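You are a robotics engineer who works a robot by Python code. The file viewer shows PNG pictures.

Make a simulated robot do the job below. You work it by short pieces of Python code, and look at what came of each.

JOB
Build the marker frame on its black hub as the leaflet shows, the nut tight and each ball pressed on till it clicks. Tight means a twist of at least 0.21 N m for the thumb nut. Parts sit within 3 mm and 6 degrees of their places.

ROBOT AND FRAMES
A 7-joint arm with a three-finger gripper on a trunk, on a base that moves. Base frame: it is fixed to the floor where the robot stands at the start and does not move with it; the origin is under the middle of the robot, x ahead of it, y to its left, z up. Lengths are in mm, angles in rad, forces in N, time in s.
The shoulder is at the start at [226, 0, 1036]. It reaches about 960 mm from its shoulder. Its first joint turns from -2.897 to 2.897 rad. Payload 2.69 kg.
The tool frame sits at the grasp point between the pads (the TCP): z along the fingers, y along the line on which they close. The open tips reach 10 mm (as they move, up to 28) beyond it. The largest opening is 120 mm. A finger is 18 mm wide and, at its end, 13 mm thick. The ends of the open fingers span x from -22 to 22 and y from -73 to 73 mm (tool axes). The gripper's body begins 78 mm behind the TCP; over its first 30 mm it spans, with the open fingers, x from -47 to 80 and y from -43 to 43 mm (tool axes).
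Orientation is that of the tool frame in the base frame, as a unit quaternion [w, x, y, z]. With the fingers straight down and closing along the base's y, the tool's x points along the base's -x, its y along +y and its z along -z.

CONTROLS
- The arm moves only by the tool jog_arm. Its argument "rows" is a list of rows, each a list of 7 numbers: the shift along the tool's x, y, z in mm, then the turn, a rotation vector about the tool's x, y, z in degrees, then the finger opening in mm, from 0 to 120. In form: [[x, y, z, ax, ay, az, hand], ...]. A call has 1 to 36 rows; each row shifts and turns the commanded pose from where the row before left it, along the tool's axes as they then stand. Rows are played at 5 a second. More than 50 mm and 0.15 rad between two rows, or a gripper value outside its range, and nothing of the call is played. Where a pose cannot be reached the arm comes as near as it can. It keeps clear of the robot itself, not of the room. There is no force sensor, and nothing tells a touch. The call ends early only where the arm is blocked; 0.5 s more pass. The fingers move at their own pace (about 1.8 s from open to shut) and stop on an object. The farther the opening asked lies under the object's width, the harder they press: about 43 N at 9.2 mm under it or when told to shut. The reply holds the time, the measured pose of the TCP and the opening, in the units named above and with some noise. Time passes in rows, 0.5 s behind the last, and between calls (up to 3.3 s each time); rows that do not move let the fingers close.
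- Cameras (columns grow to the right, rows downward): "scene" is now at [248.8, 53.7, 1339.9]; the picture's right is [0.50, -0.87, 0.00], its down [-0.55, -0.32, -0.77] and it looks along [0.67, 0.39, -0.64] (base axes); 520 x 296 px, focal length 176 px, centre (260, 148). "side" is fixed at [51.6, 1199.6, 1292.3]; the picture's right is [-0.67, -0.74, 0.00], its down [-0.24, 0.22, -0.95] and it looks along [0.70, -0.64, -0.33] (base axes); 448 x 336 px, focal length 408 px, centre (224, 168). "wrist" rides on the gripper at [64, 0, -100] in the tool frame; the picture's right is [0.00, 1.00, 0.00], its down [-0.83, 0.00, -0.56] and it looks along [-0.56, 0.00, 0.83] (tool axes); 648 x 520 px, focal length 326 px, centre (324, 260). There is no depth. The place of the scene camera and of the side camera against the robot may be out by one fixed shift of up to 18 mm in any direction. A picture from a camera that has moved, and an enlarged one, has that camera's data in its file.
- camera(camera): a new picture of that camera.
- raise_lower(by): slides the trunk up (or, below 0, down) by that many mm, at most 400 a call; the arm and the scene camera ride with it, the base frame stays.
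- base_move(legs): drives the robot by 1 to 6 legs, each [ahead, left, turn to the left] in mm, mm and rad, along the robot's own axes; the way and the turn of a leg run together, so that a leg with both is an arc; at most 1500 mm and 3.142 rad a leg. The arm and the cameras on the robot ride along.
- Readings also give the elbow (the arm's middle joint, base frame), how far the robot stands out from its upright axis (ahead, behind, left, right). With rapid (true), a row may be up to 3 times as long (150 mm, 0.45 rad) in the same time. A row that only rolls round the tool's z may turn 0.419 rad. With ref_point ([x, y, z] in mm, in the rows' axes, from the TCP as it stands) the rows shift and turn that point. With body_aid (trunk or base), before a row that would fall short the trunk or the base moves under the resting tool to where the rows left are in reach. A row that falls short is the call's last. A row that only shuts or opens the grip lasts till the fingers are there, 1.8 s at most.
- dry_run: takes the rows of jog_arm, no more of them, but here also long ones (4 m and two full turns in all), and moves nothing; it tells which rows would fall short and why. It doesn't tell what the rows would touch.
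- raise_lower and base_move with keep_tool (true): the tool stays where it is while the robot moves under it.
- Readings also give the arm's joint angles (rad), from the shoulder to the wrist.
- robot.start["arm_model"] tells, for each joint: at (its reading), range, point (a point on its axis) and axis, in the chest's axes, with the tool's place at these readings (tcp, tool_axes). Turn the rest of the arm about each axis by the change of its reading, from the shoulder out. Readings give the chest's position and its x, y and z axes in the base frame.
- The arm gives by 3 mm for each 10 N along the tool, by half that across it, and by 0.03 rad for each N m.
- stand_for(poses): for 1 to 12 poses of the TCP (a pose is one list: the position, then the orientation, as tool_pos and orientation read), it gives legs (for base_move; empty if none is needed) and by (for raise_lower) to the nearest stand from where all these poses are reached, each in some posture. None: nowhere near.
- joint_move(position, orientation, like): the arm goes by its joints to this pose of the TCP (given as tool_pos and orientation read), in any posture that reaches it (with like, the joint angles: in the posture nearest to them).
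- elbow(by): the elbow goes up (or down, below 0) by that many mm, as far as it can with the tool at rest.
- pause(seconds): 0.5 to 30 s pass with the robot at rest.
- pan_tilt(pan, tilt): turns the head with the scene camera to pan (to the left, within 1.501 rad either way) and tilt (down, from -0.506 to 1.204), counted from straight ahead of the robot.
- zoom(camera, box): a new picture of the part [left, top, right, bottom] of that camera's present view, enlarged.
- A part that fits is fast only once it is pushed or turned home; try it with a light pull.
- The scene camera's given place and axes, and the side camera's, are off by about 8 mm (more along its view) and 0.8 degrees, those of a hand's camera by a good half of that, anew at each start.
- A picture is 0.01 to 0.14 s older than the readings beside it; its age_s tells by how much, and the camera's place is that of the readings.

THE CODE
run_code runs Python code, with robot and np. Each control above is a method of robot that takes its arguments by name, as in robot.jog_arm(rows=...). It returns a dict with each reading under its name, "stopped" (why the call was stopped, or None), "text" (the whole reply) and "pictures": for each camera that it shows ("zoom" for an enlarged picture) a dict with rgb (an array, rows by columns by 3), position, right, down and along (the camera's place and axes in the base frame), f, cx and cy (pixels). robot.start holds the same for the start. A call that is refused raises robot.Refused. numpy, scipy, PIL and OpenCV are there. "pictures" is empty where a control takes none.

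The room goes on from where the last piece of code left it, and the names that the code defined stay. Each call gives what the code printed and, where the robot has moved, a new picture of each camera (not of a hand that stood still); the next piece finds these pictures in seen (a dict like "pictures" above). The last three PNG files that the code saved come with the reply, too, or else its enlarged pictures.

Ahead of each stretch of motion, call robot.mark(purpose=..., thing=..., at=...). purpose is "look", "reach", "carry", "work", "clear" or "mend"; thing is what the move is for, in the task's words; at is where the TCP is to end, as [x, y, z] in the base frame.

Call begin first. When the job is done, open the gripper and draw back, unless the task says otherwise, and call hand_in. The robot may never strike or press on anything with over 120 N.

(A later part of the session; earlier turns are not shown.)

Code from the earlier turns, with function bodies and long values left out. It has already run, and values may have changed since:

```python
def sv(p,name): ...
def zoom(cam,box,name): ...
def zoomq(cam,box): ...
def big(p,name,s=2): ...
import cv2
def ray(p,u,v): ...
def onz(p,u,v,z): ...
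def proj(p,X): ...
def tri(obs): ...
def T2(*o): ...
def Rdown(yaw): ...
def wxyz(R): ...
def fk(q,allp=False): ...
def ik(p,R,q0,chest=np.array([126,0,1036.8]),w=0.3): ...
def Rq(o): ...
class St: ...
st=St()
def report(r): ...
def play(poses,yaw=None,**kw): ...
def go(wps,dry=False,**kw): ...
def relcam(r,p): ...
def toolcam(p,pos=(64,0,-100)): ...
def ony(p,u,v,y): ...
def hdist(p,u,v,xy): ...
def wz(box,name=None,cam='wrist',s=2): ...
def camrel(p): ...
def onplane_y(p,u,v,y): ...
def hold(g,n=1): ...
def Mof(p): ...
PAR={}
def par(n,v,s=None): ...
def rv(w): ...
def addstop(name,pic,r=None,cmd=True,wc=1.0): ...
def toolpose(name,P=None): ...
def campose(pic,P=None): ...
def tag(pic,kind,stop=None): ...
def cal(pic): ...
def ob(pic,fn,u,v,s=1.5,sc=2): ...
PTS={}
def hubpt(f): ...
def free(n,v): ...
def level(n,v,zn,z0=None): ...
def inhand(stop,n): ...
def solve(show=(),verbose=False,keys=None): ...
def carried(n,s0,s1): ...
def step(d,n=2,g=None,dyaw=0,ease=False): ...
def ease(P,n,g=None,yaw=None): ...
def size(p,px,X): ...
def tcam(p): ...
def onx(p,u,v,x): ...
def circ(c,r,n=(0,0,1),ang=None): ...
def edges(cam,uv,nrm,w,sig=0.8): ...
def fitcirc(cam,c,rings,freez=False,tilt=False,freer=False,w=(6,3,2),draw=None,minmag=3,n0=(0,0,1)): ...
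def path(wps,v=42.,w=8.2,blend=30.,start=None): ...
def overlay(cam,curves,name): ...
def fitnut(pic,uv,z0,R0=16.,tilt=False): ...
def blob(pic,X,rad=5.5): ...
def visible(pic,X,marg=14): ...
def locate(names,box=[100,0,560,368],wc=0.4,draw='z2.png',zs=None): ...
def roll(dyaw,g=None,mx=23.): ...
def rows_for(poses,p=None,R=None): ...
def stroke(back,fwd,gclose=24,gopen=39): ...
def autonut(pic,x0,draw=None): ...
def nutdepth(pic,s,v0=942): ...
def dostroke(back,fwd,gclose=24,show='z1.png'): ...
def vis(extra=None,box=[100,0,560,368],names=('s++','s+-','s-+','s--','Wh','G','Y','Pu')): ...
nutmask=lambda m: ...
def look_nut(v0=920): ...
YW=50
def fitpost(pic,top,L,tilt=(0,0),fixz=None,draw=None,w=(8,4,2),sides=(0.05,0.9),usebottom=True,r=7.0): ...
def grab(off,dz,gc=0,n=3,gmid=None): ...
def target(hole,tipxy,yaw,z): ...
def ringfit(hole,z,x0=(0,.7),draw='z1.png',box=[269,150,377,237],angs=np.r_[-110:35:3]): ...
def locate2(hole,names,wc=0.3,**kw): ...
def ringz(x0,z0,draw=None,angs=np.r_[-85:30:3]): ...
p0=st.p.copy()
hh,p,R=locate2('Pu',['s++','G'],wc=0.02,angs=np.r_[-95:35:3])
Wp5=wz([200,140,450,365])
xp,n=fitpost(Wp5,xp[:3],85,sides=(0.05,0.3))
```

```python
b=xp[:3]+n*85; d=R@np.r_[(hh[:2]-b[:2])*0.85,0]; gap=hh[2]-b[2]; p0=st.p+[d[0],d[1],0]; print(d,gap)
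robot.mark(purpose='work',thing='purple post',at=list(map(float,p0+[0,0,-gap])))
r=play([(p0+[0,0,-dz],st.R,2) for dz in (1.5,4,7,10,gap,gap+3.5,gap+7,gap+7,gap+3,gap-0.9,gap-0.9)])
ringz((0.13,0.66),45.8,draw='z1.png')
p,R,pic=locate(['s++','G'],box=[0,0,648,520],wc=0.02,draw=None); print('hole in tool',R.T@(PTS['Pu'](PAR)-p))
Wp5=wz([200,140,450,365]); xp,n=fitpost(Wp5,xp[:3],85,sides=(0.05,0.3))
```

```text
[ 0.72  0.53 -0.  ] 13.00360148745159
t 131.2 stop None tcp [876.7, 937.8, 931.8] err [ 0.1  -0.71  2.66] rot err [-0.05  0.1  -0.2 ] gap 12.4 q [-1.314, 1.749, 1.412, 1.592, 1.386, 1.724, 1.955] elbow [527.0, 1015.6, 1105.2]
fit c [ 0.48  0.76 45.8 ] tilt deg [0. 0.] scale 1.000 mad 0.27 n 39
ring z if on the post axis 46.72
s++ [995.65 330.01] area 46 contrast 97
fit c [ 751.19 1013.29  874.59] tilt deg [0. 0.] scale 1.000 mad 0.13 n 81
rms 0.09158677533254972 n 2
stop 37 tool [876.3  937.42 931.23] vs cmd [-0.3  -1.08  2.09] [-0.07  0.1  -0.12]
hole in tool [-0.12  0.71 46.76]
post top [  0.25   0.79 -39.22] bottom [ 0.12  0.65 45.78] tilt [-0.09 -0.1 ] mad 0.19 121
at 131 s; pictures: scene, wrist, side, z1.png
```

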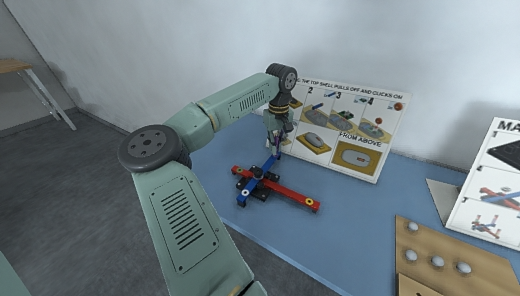

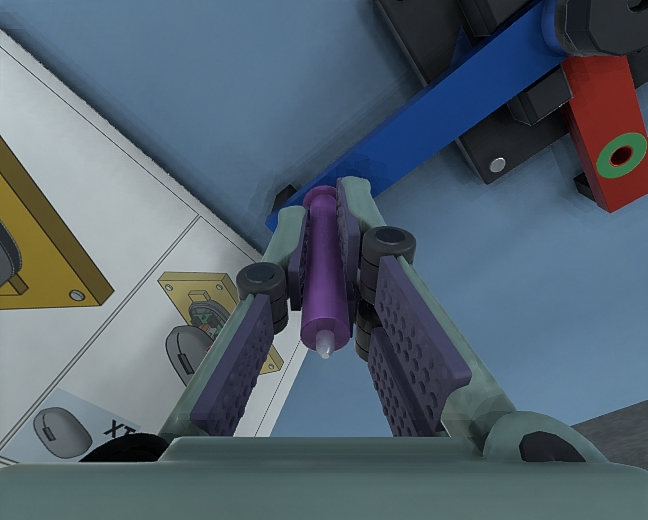

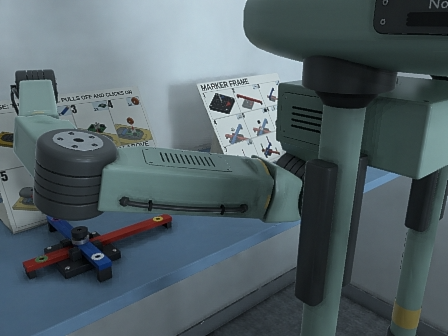

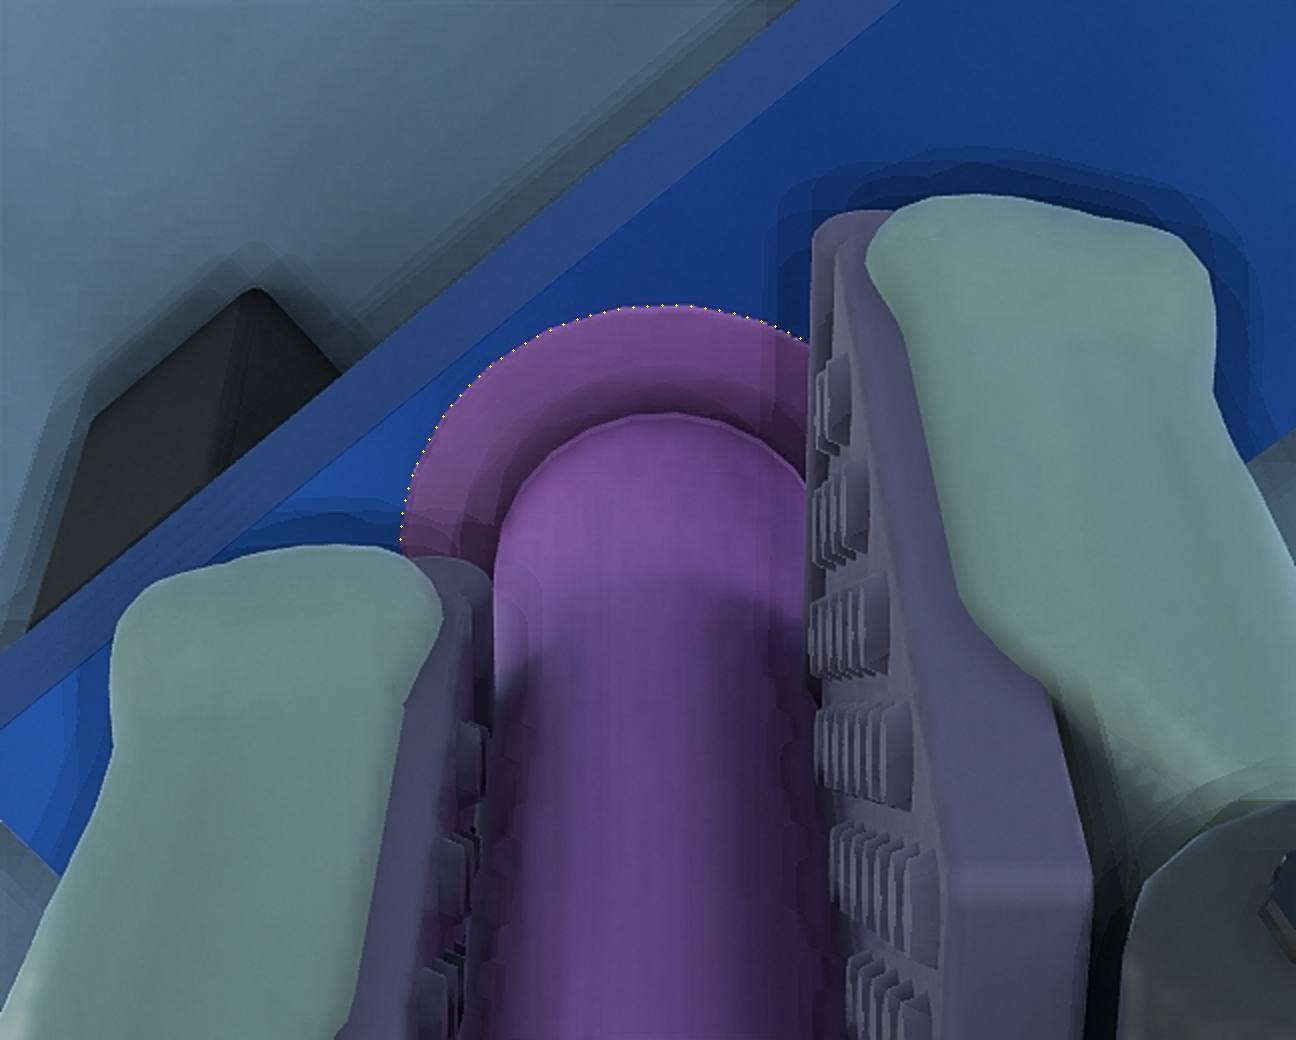

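```python
p0=st.p+[0,0,-1.6]
r=play([(p0,st.R,2),(p0,st.R,2),(p0,st.R,28)])
robot.mark(purpose='clear',thing='purple post',at=[876.6,938.5,1025])
def topost(name,ztcp,pre):
    X=PAR[name]; o=Rdown(YW).apply([0,0.6,0]); x,y=X[0]-o[0],X[1]-o[1]; zt=X[2]+7.5+27
    return pre+[([x,y,zt+22],YW,30),([x,y,ztcp+22],YW,30,25),([x,y,ztcp+4],YW,30,7)]
wp=topost('Gt',911,[(p0+[0,0,40],YW,30,25),(p0+[0,0,100],YW,30),([700,560,1010],YW,30)])
Q=go(wp,dry=True); print(np.array([q[0] for q in Q])[:7])
robot.mark(purpose='reach',thing='green post',at=[653,449.6,911])
r=go(wp)
Wg1=wz([200,140,450,365]); print(onz(tcam(Wg1),324,300,-13))
xp,n=fitpost(Wg1,[0,0.5,st.p[2]+1.5-929.6],65,draw='z1.png',w=(16,8,4,2))
Dp=wz([30,140,130,235],'z2.png','side')
```

```text
t 132.2 stop None tcp [877.4, 937.5, 929.0] err [ 0.8  -1.01  1.46] rot err [ 0.   0.  -0.2] gap 28.5 q [-1.314, 1.747, 1.414, 1.595, 1.389, 1.721, 1.955] elbow [528.1, 1018.7, 1106.6]
22 every row is in reach
[[ 876.6   938.51  939.83]
 [ 876.6   938.51  965.27]
 [ 875.97  937.15  999.7 ]
 [ 868.24  920.59 1022.45]
 [ 852.31  886.44 1025.13]
 [ 834.57  848.43 1023.37]
 [ 816.84  810.42 1021.6 ]]
t 136.9 stop None tcp [653.1, 451.2, 914.6] err [-0.36  1.93 -0.4 ] rot err [ 0.   0.  -0.2] gap 29.2 q [-0.473, 1.883, 1.353, 2.29, 1.194, 1.524, 0.417] elbow [723.0, 805.0, 1153.5]
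[  4.18   0.8  -13.  ]
post top [ -0.81  -0.38 -14.23] bottom [-0.55 -0.46 50.77] tilt [ 0.23 -0.07] mad 0.19 121
at 137 s; pictures: scene, wrist, side, z1.png, z2.png
```

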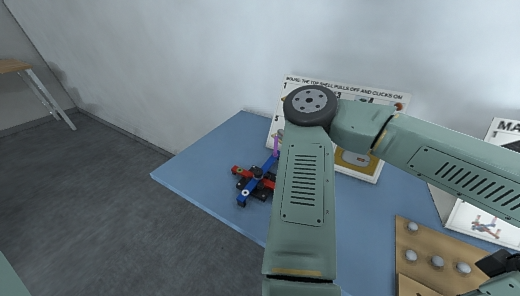

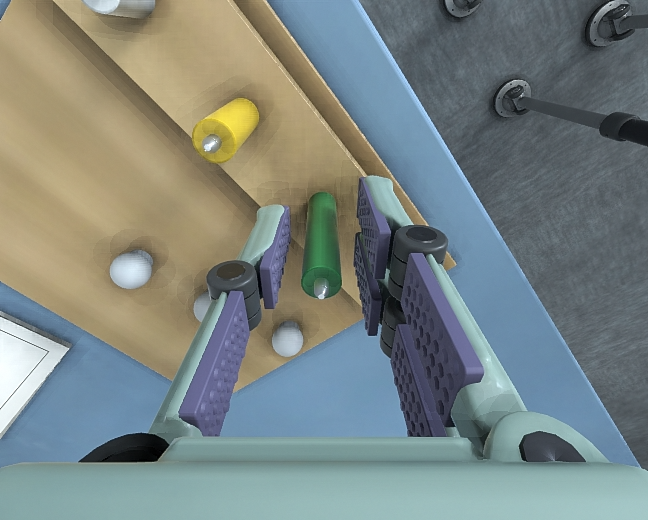

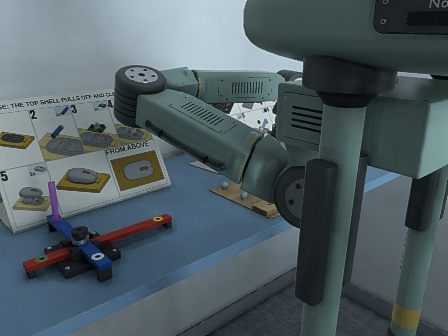

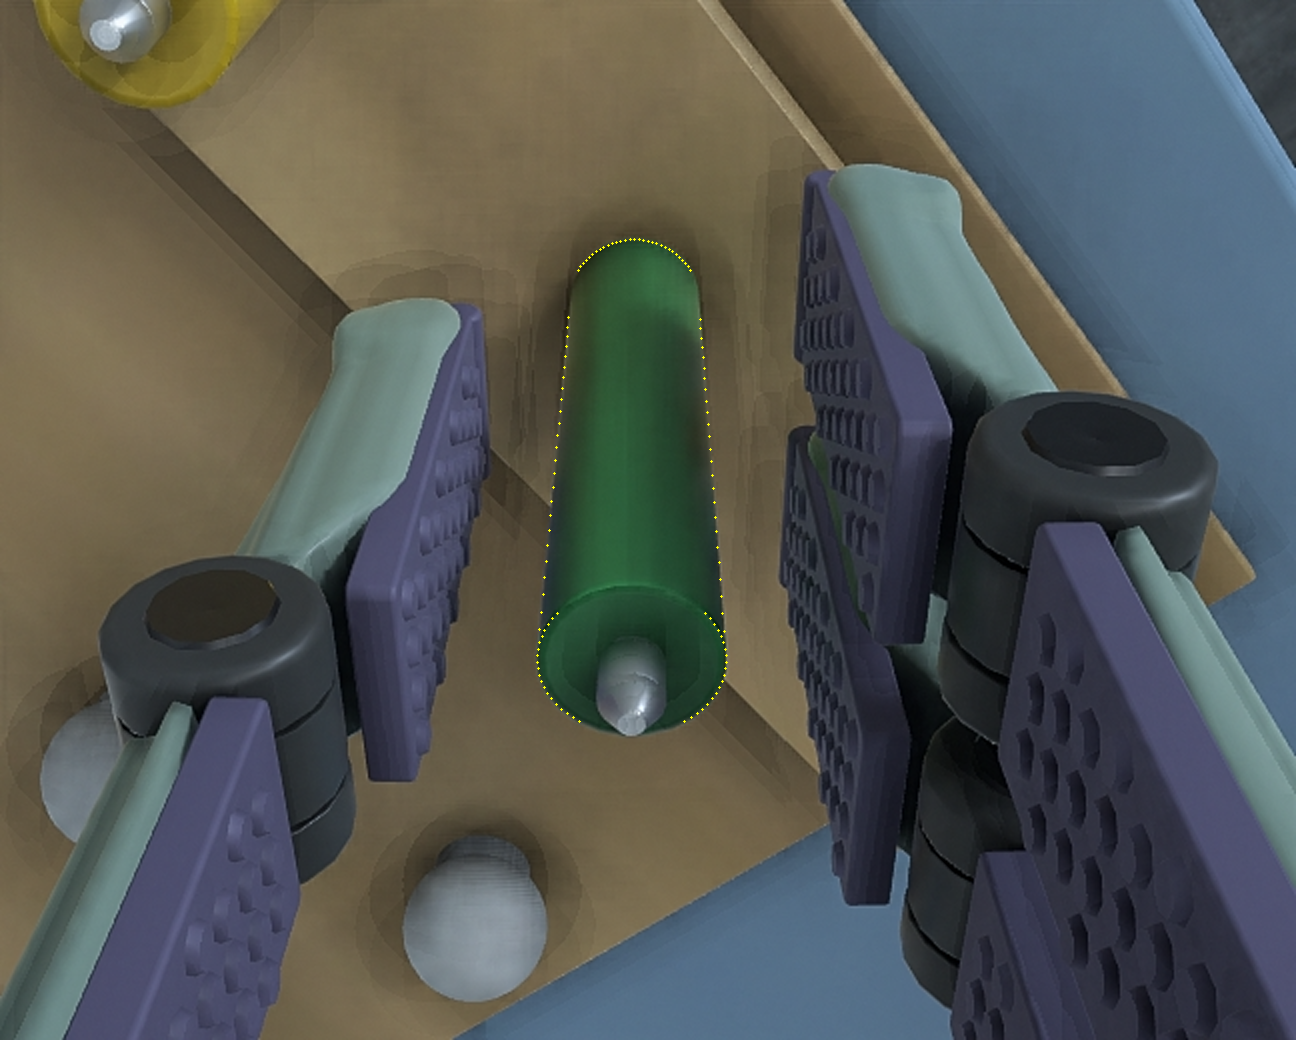

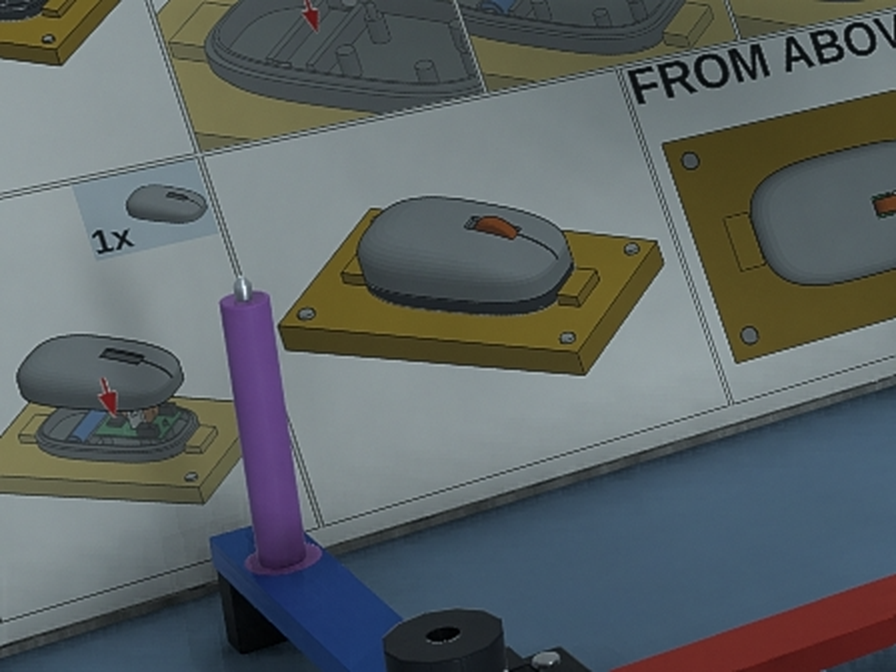

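```python
def pick_and_carry(xp,L,hole,thing,dz,zbar,via,sides=(0.05,0.15)):
    r=grab((xp[0]-0.05,xp[1]-0.6),dz,2,n=2,gmid=22)
    w=wz([200,140,450,365]); x,n=fitpost(w,[0.05,0.7,xp[2]-dz],L,sides=sides)
    b=x[:3]+L*n; p0=st.p.copy(); T=target(hole,b[:2],YW,zbar+b[2]+17)
    wp=[(p0+[0,0,18],YW,2,10),(p0+[0,0,45],YW,2,25)]+via+[([T[0],T[1],T[2]+40],YW,2),([T[0],T[1],T[2]+15],YW,2,20),(T,YW,2,6)]
    t=robot.dry_run(rows=rows_for(path(wp)[0]))['text']; assert 'every row' in t,t
    robot.mark(purpose='carry',thing=thing,at=list(map(float,T)))
    r=go(wp); w=wz([200,140,450,365]); x,n=fitpost(w,x[:3],L,sides=sides,draw='z2.png'); return x,n
xp,n=pick_and_carry(xp,65,'G','green post',4,874.6,[([680,560,990],YW,2),([740,950,990],YW,2)])
post_mask=lambda m: cv2.rectangle(m,(295,170),(352,370),1,-1)
names=vis(post_mask,box=[0,0,648,520]); print(names)
hh,p,R=locate2('G',names)
```

```text
t 138.6 stop None tcp [655.3, 450.0, 912.7] err [0.53 0.7  1.7 ] rot err [ 0.   0.  -0.2] gap 12.9 q [-0.473, 1.88, 1.36, 2.292, 1.203, 1.52, 0.419] elbow [722.3, 806.7, 1153.0]
post top [  1.34   0.41 -18.76] bottom [ 0.72  0.71 46.24] tilt [-0.54  0.26] mad 0.49 121
t 143.3 stop None tcp [751.2, 1014.4, 939.0] err [-1.07  0.76  1.16] rot err [ 0.05 -0.1  -0.2 ] gap 12.9 q [-1.696, 1.766, 1.367, 1.808, 1.332, 1.719, 2.11] elbow [397.1, 1037.5, 1112.1]
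post top [  0.42   0.65 -18.04] bottom [ 0.56  0.61 46.96] tilt [ 0.13 -0.04] mad 0.24 121
['s++', 's+-', 's-+', 'Pu']
s++ [457.7  394.29] area 44 contrast 138
s+- [148.64 101.68] area 55 contrast 148
s-+ [716.14 161.85] area 53 contrast 137
fit c [874.49 938.37 884.48] tilt deg [0. 0.] scale 0.998 mad 0.15 n 83
rms 0.20669882866124242 n 4
stop 38 tool [ 751.78 1014.24  939.3 ] vs cmd [-0.48  0.6   1.46] [ 0.01 -0.08 -0.02]
fit c [ 0.86 -0.09 64.71] tilt deg [0. 0.] scale 1.000 mad 0.24 n 49
fit c [ 0.91 -0.14 64.71] tilt deg [0. 0.] scale 0.984 mad 0.12 n 40
fit c [ 0.88 -0.12 64.71] tilt deg [0. 0.] scale 1.000 mad 0.34 n 89
rms 0.29798937495993655 n 5
vs cmd [-0.6   0.63  1.49] hole in tool [ 0.86 -0.12 64.74] model [ 0.89 -0.07 64.74]
at 143 s; pictures: scene, wrist, side, z2.png, z1.png
```

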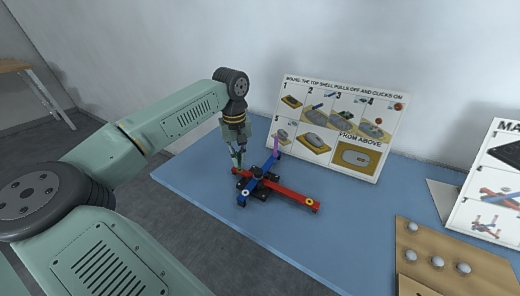

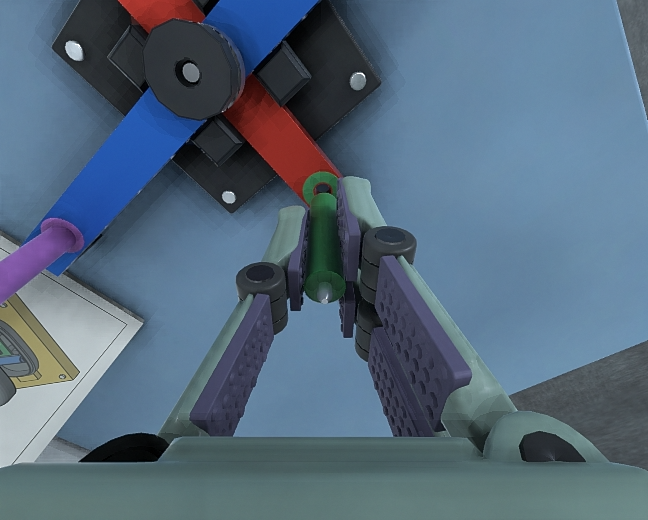

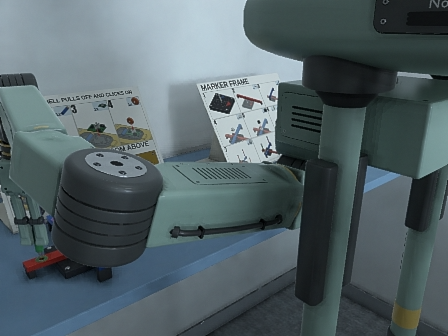

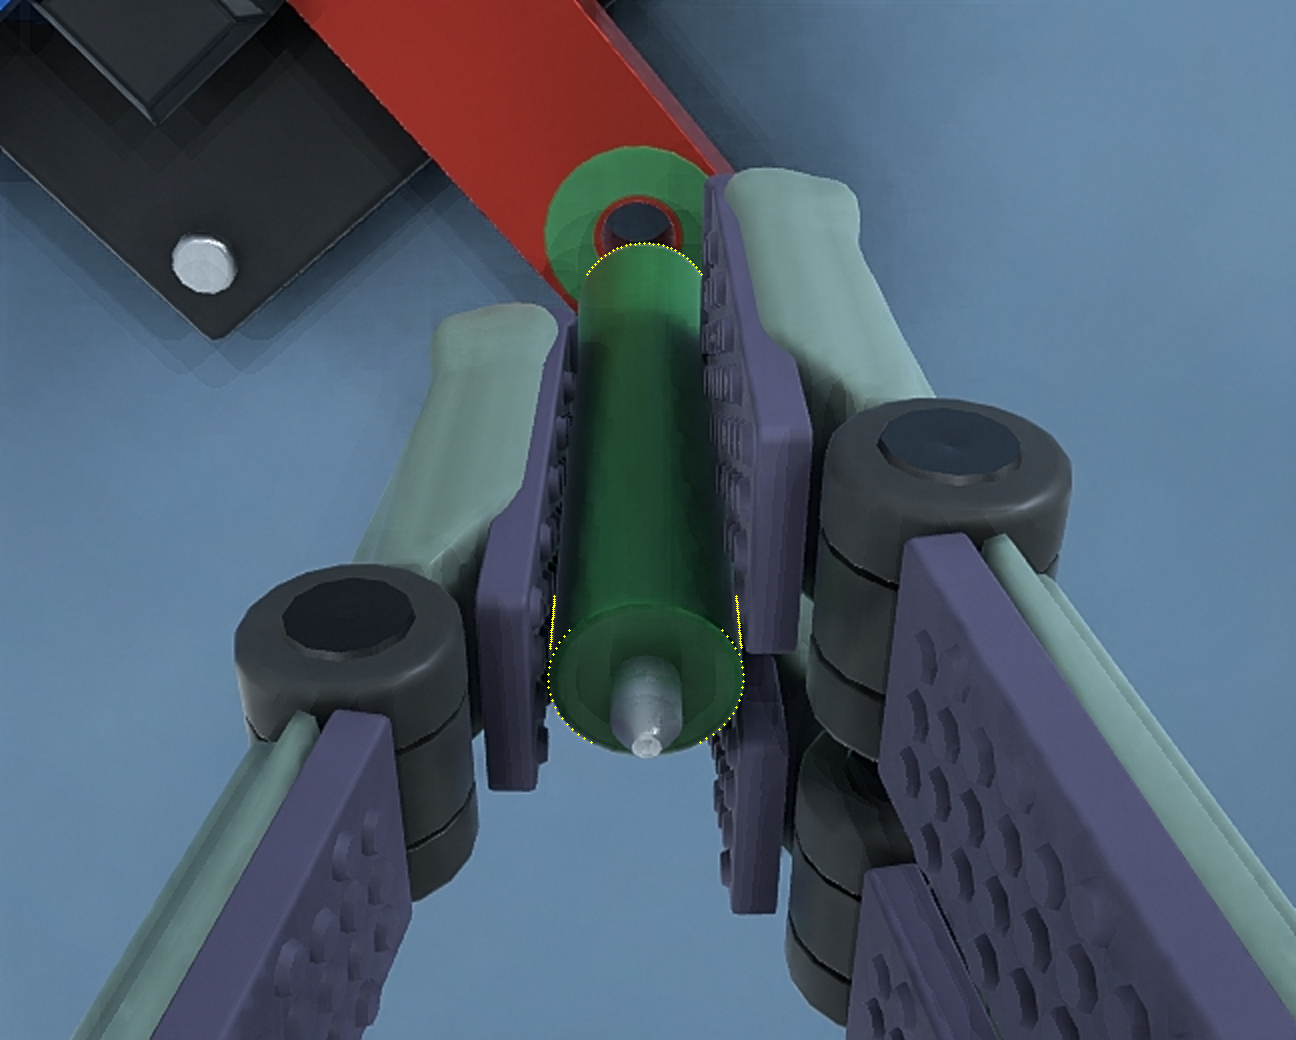

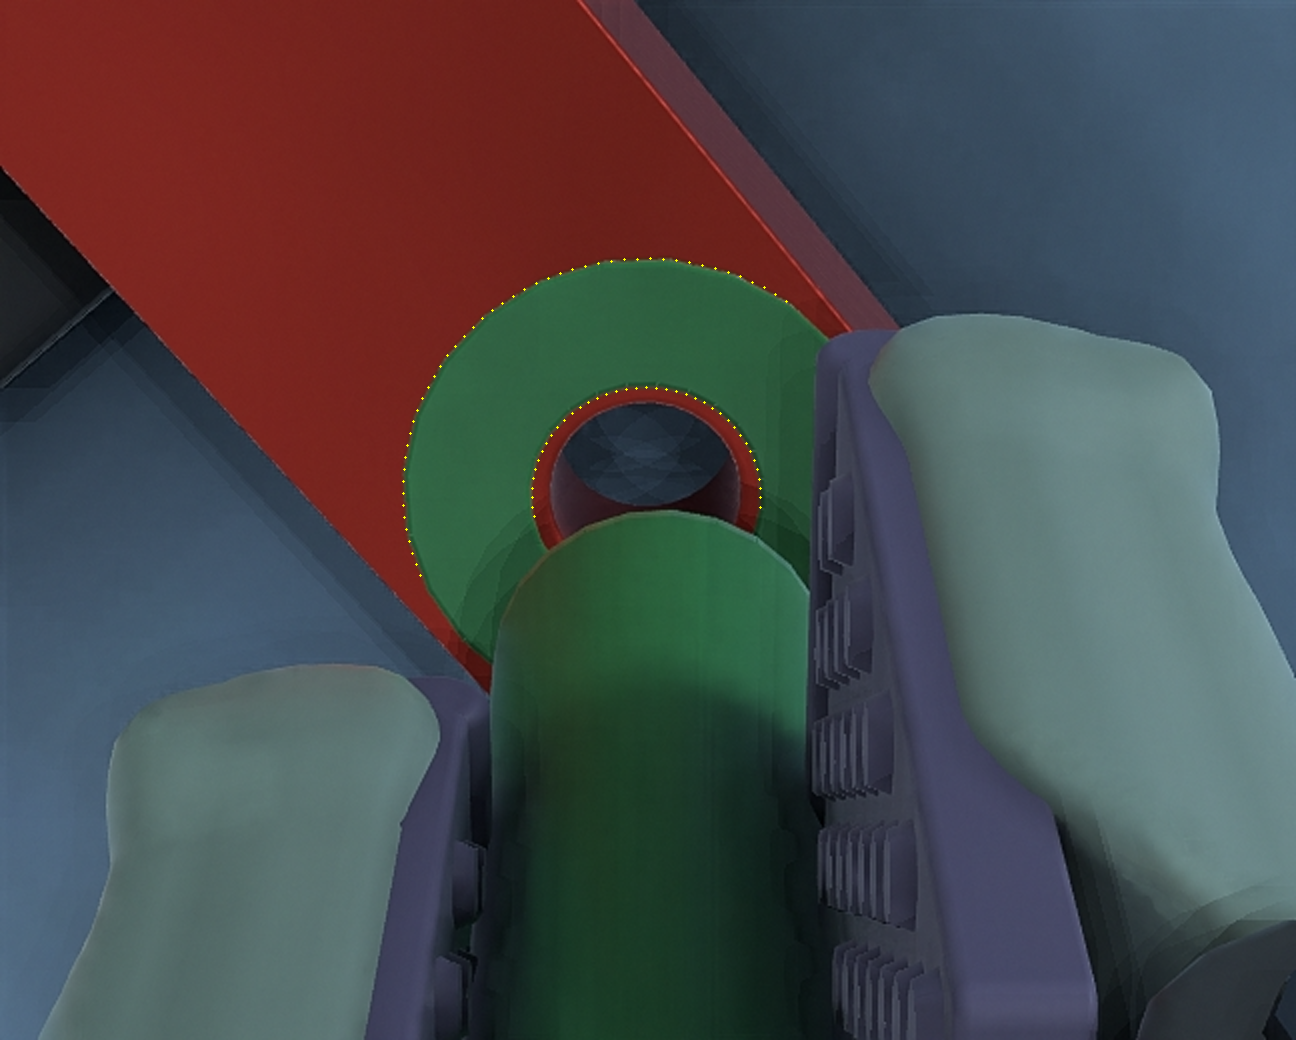

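```python
def insert(xp,n,L,hh,R,hole,thing,names,sides=(0.05,0.15)):
    b=xp[:3]+n*L; d=R@np.r_[hh[:2]-b[:2],0]; gap=hh[2]-b[2]; p0=st.p+[d[0],d[1],0]; print(d,gap)
    robot.mark(purpose='work',thing=thing,at=list(map(float,p0+[0,0,-gap])))
    r=play([(p0+[0,0,-dz],st.R,2) for dz in (2,5.5,9,12,gap-2.5,gap+1,gap+4,gap+6,gap+3.5,gap+1)])
    ringz(b[:2],b[2],draw='z1.png')
    p,R,pic=locate(names,box=[0,0,648,520],wc=0.02,draw=None); print('hole in tool',R.T@(PTS[hole](PAR)-p))
    w=wz([200,140,450,365]); return fitpost(w,xp[:3],L,sides=sides)
xp,n=insert(xp,n,65,hh,R,'G','green post',['s++','s+-','s-+'])
Dp=wz([10,215,85,280],'z2.png','side')
```

```text
[ 0.36 -0.69  0.  ] 17.78375507194898
t 145.4 stop None tcp [753.3, 1013.7, 920.0] err [0.67 0.76 0.94] rot err [ 0.05 -0.1  -0.05] gap 12.9 q [-1.696, 1.744, 1.393, 1.827, 1.358, 1.696, 2.101] elbow [395.5, 1038.3, 1104.7]
fit c [ 0.34  1.06 46.96] tilt deg [0. 0.] scale 1.000 mad 0.28 n 39
ring z if on the post axis 46.38
s++ [446.25 422.57] area 43 contrast 131
s+- [ 99.39 105.58] area 54 contrast 149
s-+ [729.14 172.77] area 48 contrast 136
rms 0.21269735110914148 n 3
stop 39 tool [ 752.5  1013.02  921.17] vs cmd [-0.13  0.08  2.11] [ 0.03 -0.08  0.  ]
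hole in tool [ 0.47  1.32 46.58]
post top [  0.48   0.65 -18.08] bottom [ 0.47  0.66 46.92] tilt [-0.01  0.01] mad 0.27 120
at 145 s; pictures: scene, wrist, side, z1.png, z2.png
```

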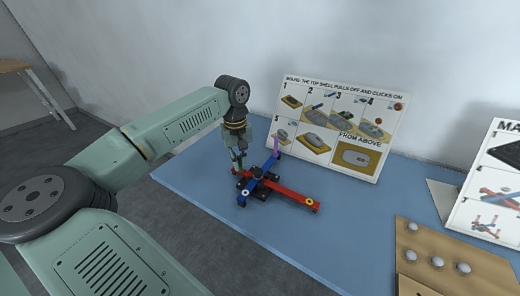

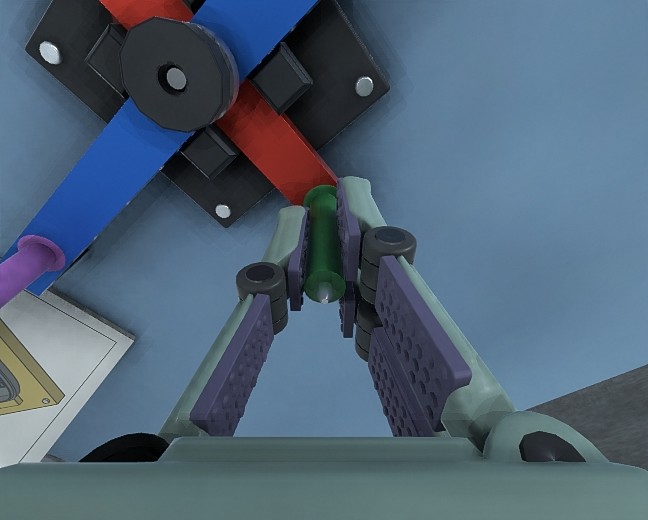

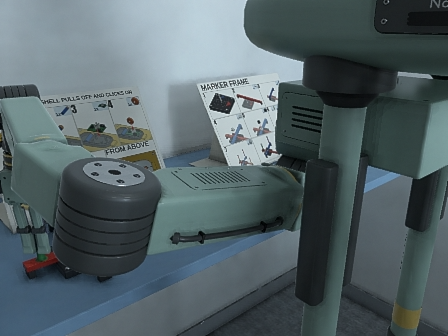

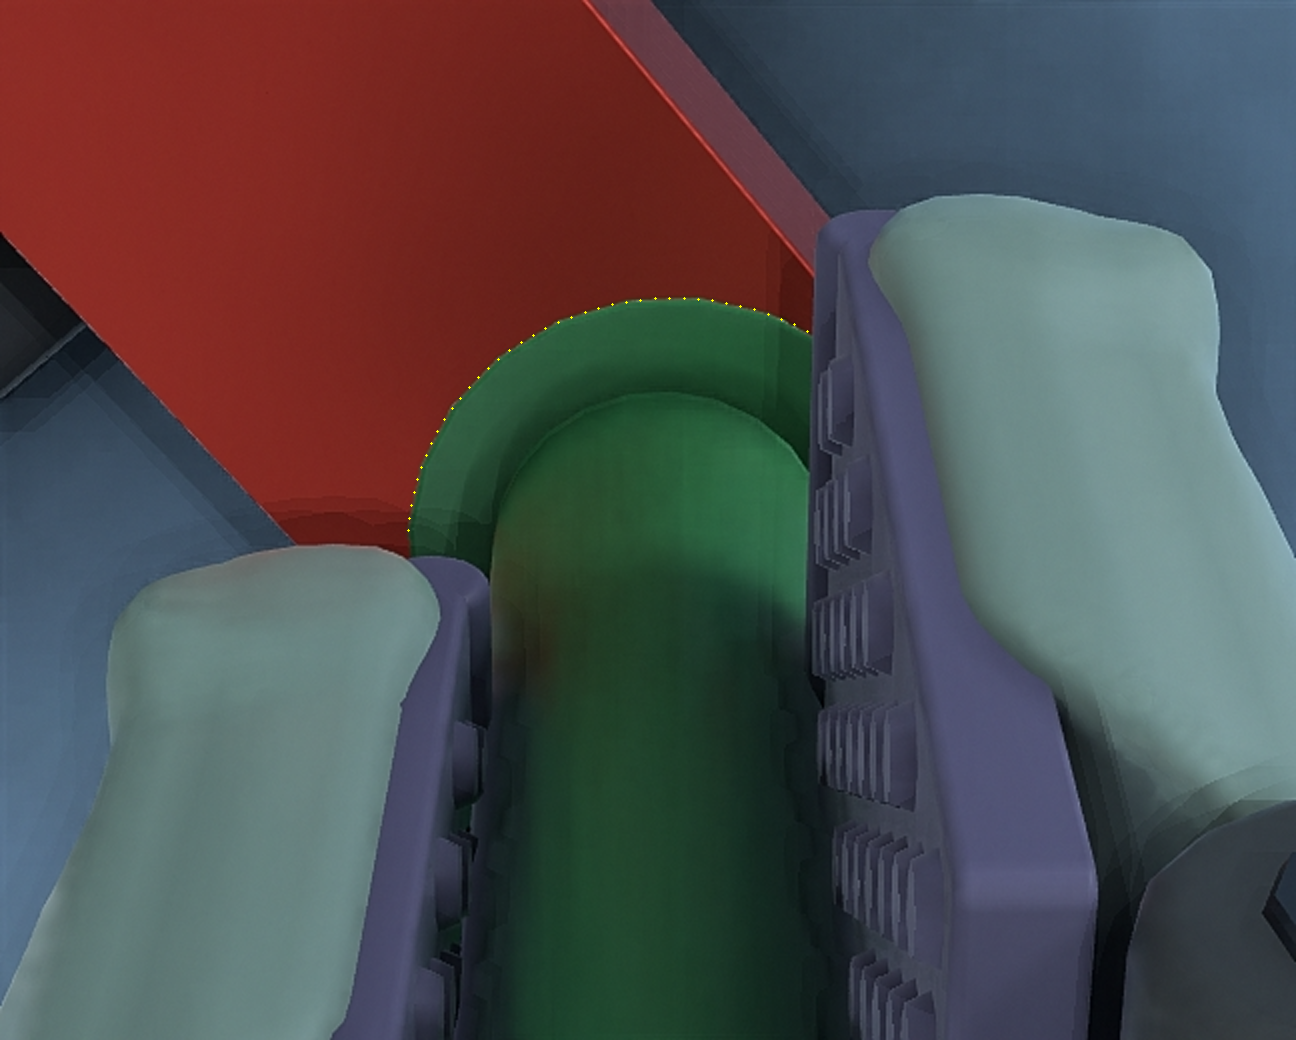

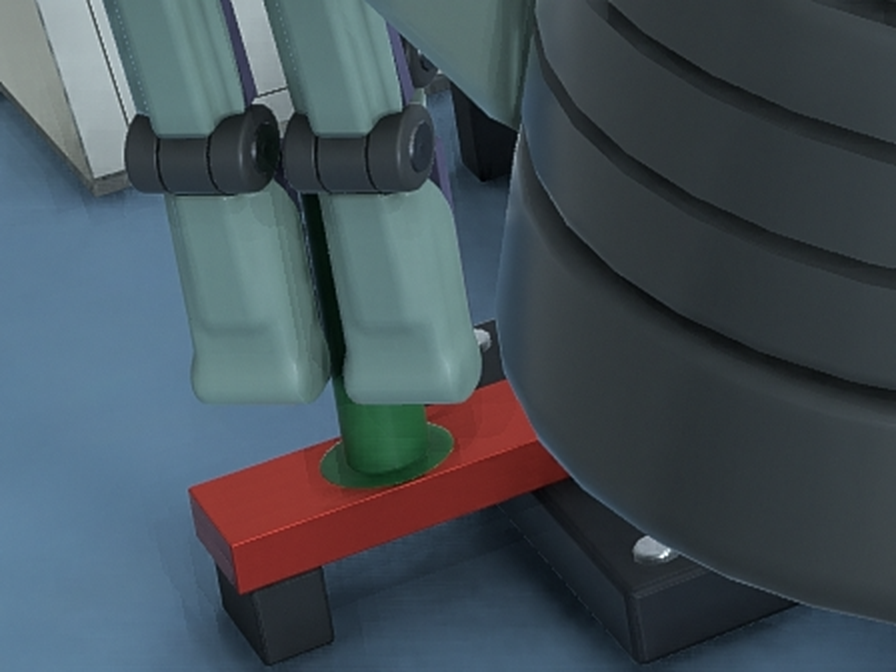

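```python
p0=st.p.copy(); robot.mark(purpose='clear',thing='green post',at=list(map(float,p0+[0,0,85])))
r=play(hold(28))
wp=topost('Yt',904,[(p0+[0,0,35],YW,30,25),(p0+[0,0,85],YW,30),([680,520,985],YW,30)])
t=robot.dry_run(rows=rows_for(path(wp)[0]))['text']; assert 'every row' in t,t
robot.mark(purpose='reach',thing='yellow post',at=[652.5,395.8,904])
r=go(wp)
Wg1=wz([200,140,450,365])
xp,n=fitpost(Wg1,[0,0.3,st.p[2]+0.5-909.7],45,draw='z1.png',w=(16,8,4,2))
Dp=wz([10,175,130,280],'z2.png','side')
```

```text
t 146.2 stop None tcp [754.3, 1014.1, 920.2] err [1.67 1.16 1.14] rot err [ 0.15 -0.06 -0.2 ] gap 27.8 q [-1.696, 1.744, 1.395, 1.827, 1.36, 1.695, 2.101] elbow [397.1, 1040.3, 1103.2]
t 151.4 stop None tcp [652.4, 398.1, 909.3] err [-0.43  2.68  1.3 ] rot err [ 0.26 -0.01 -0.2 ] gap 29.8 q [-0.293, 1.852, 1.401, 2.178, 1.244, 1.548, 0.356] elbow [741.5, 748.1, 1139.1]
post top [ 0.08 -1.17 -0.32] bottom [ 0.52 -1.22 44.68] tilt [ 0.56 -0.07] mad 0.27 121
at 151 s; pictures: scene, wrist, side, z1.png, z2.png
```

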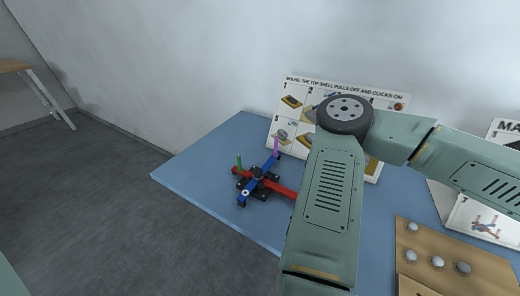

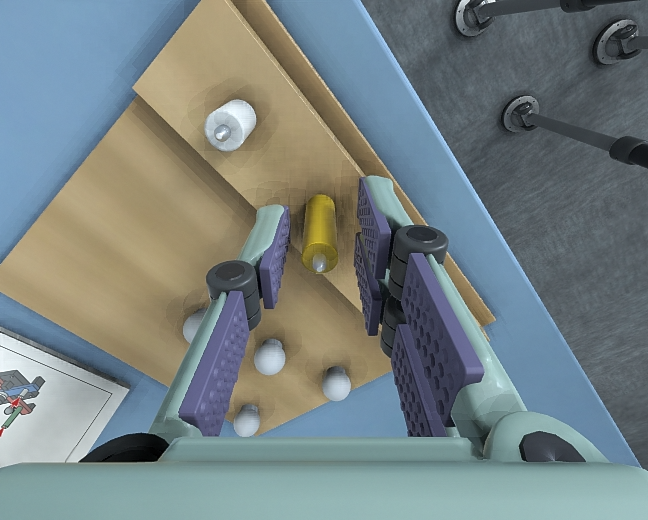

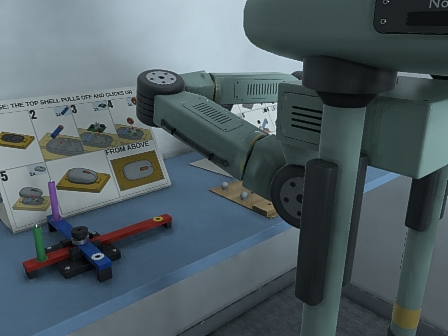

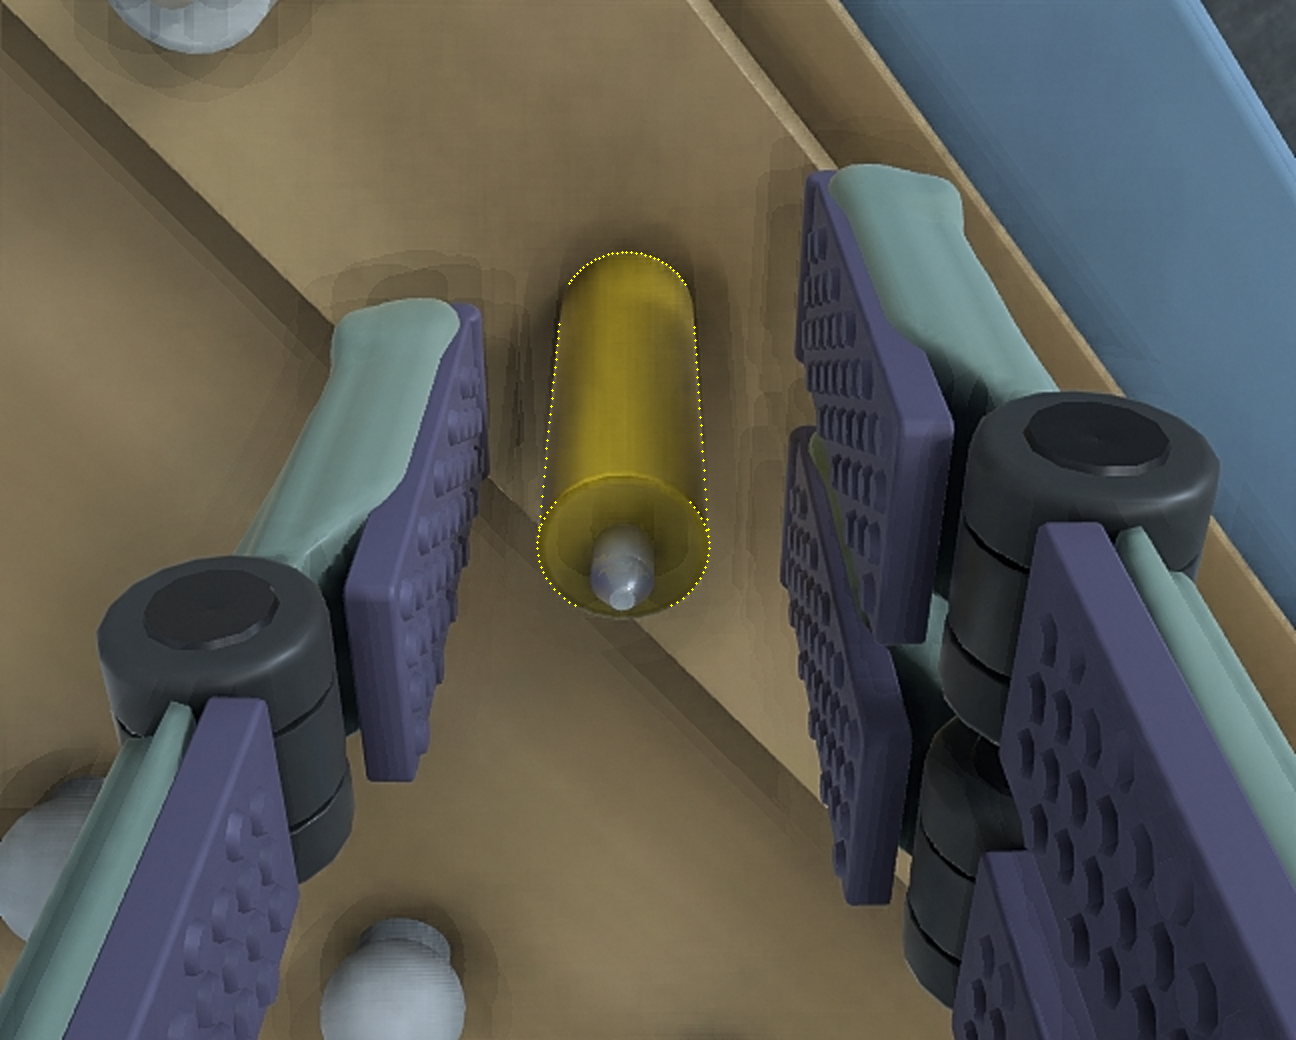

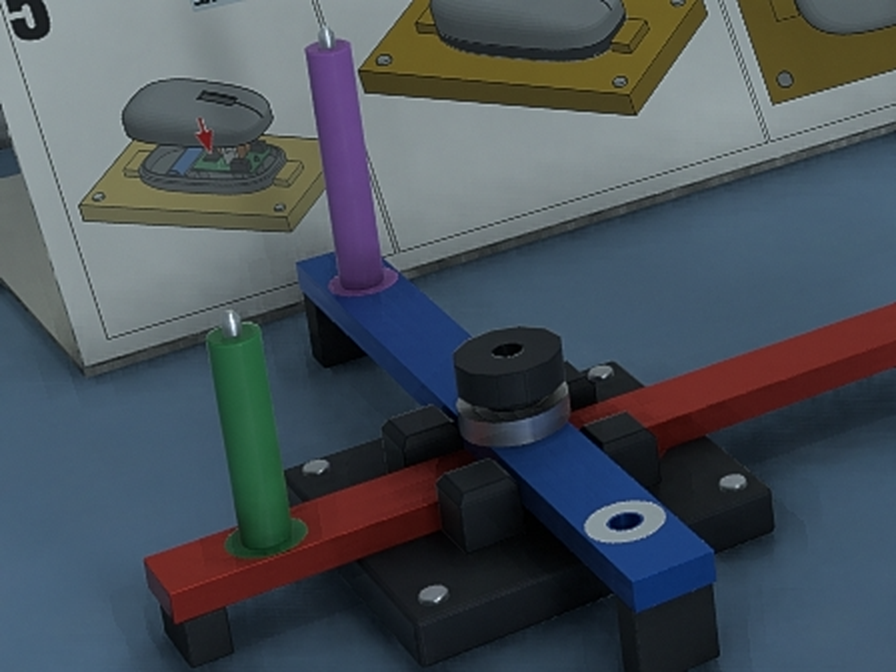

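```python
xq=xp.copy(); xq[0]=0.2; xq[1]=0.6+(xp[1]-0.6)*0.75
xp,n=pick_and_carry(xq,45,'Y','yellow post',4,874.6,[([672,480,968],YW,2)],sides=(0.03,0.2))
names=vis(post_mask,box=[0,0,648,520],names=('s++','s+-','s-+','s--','Wh')); print(names)
hh,p,R=locate2('Y',names)
```

```text
t 153.2 stop None tcp [653.6, 396.0, 904.9] err [-0.15  1.55  0.9 ] rot err [ 0.26 -0.01 -0.2 ] gap 12.5 q [-0.288, 1.848, 1.412, 2.175, 1.253, 1.543, 0.358] elbow [745.5, 744.8, 1141.1]
post top [-0.55  0.63 -4.43] bottom [-0.12  0.63 40.57] tilt [0.54 0.  ] mad 0.26 121
t 157.1 stop None tcp [749.6, 762.9, 934.0] err [-0.33  0.04  1.83] rot err [ 0.26 -0.01 -0.2 ] gap 12.5 q [-1.379, 1.751, 1.253, 2.227, 1.236, 1.709, 1.361] elbow [505.1, 1022.7, 1111.5]
post top [-0.39  0.67 -4.61] bottom [-0.04  0.62 40.39] tilt [ 0.45 -0.06] mad 0.30 121
['s-+', 's--', 'Wh']
s-+ [1095.35  727.35] area 62 contrast 86
s-- [996.43 580.07] area 42 contrast 83
fit c [674.92 939.76 884.48] tilt deg [0. 0.] scale 1.008 mad 0.09 n 90
rms 2.435450771730689 n 3
  res wrist 40 s-+ [-2.22 -5.26]
stop 40 tool [749.46 762.85 934.18] vs cmd [-0.47 -0.02  2.01] [ 0.02  0.02 -0.09]
fit c [-0.39  0.48 59.59] tilt deg [0. 0.] scale 1.000 mad 0.30 n 49
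fit c [-0.33  0.43 59.59] tilt deg [0. 0.] scale 0.982 mad 0.19 n 40
fit c [-0.37  0.46 59.59] tilt deg [0. 0.] scale 1.000 mad 0.34 n 89
rms 2.1341208570928205 n 4
  res wrist 40 s-+ [-2.19 -5.34]
vs cmd [-0.32 -0.14  2.12] hole in tool [-0.42  0.46 59.71] model [-0.43  0.44 59.71]
at 157 s; pictures: scene, wrist, side, z2.png, z1.png
```

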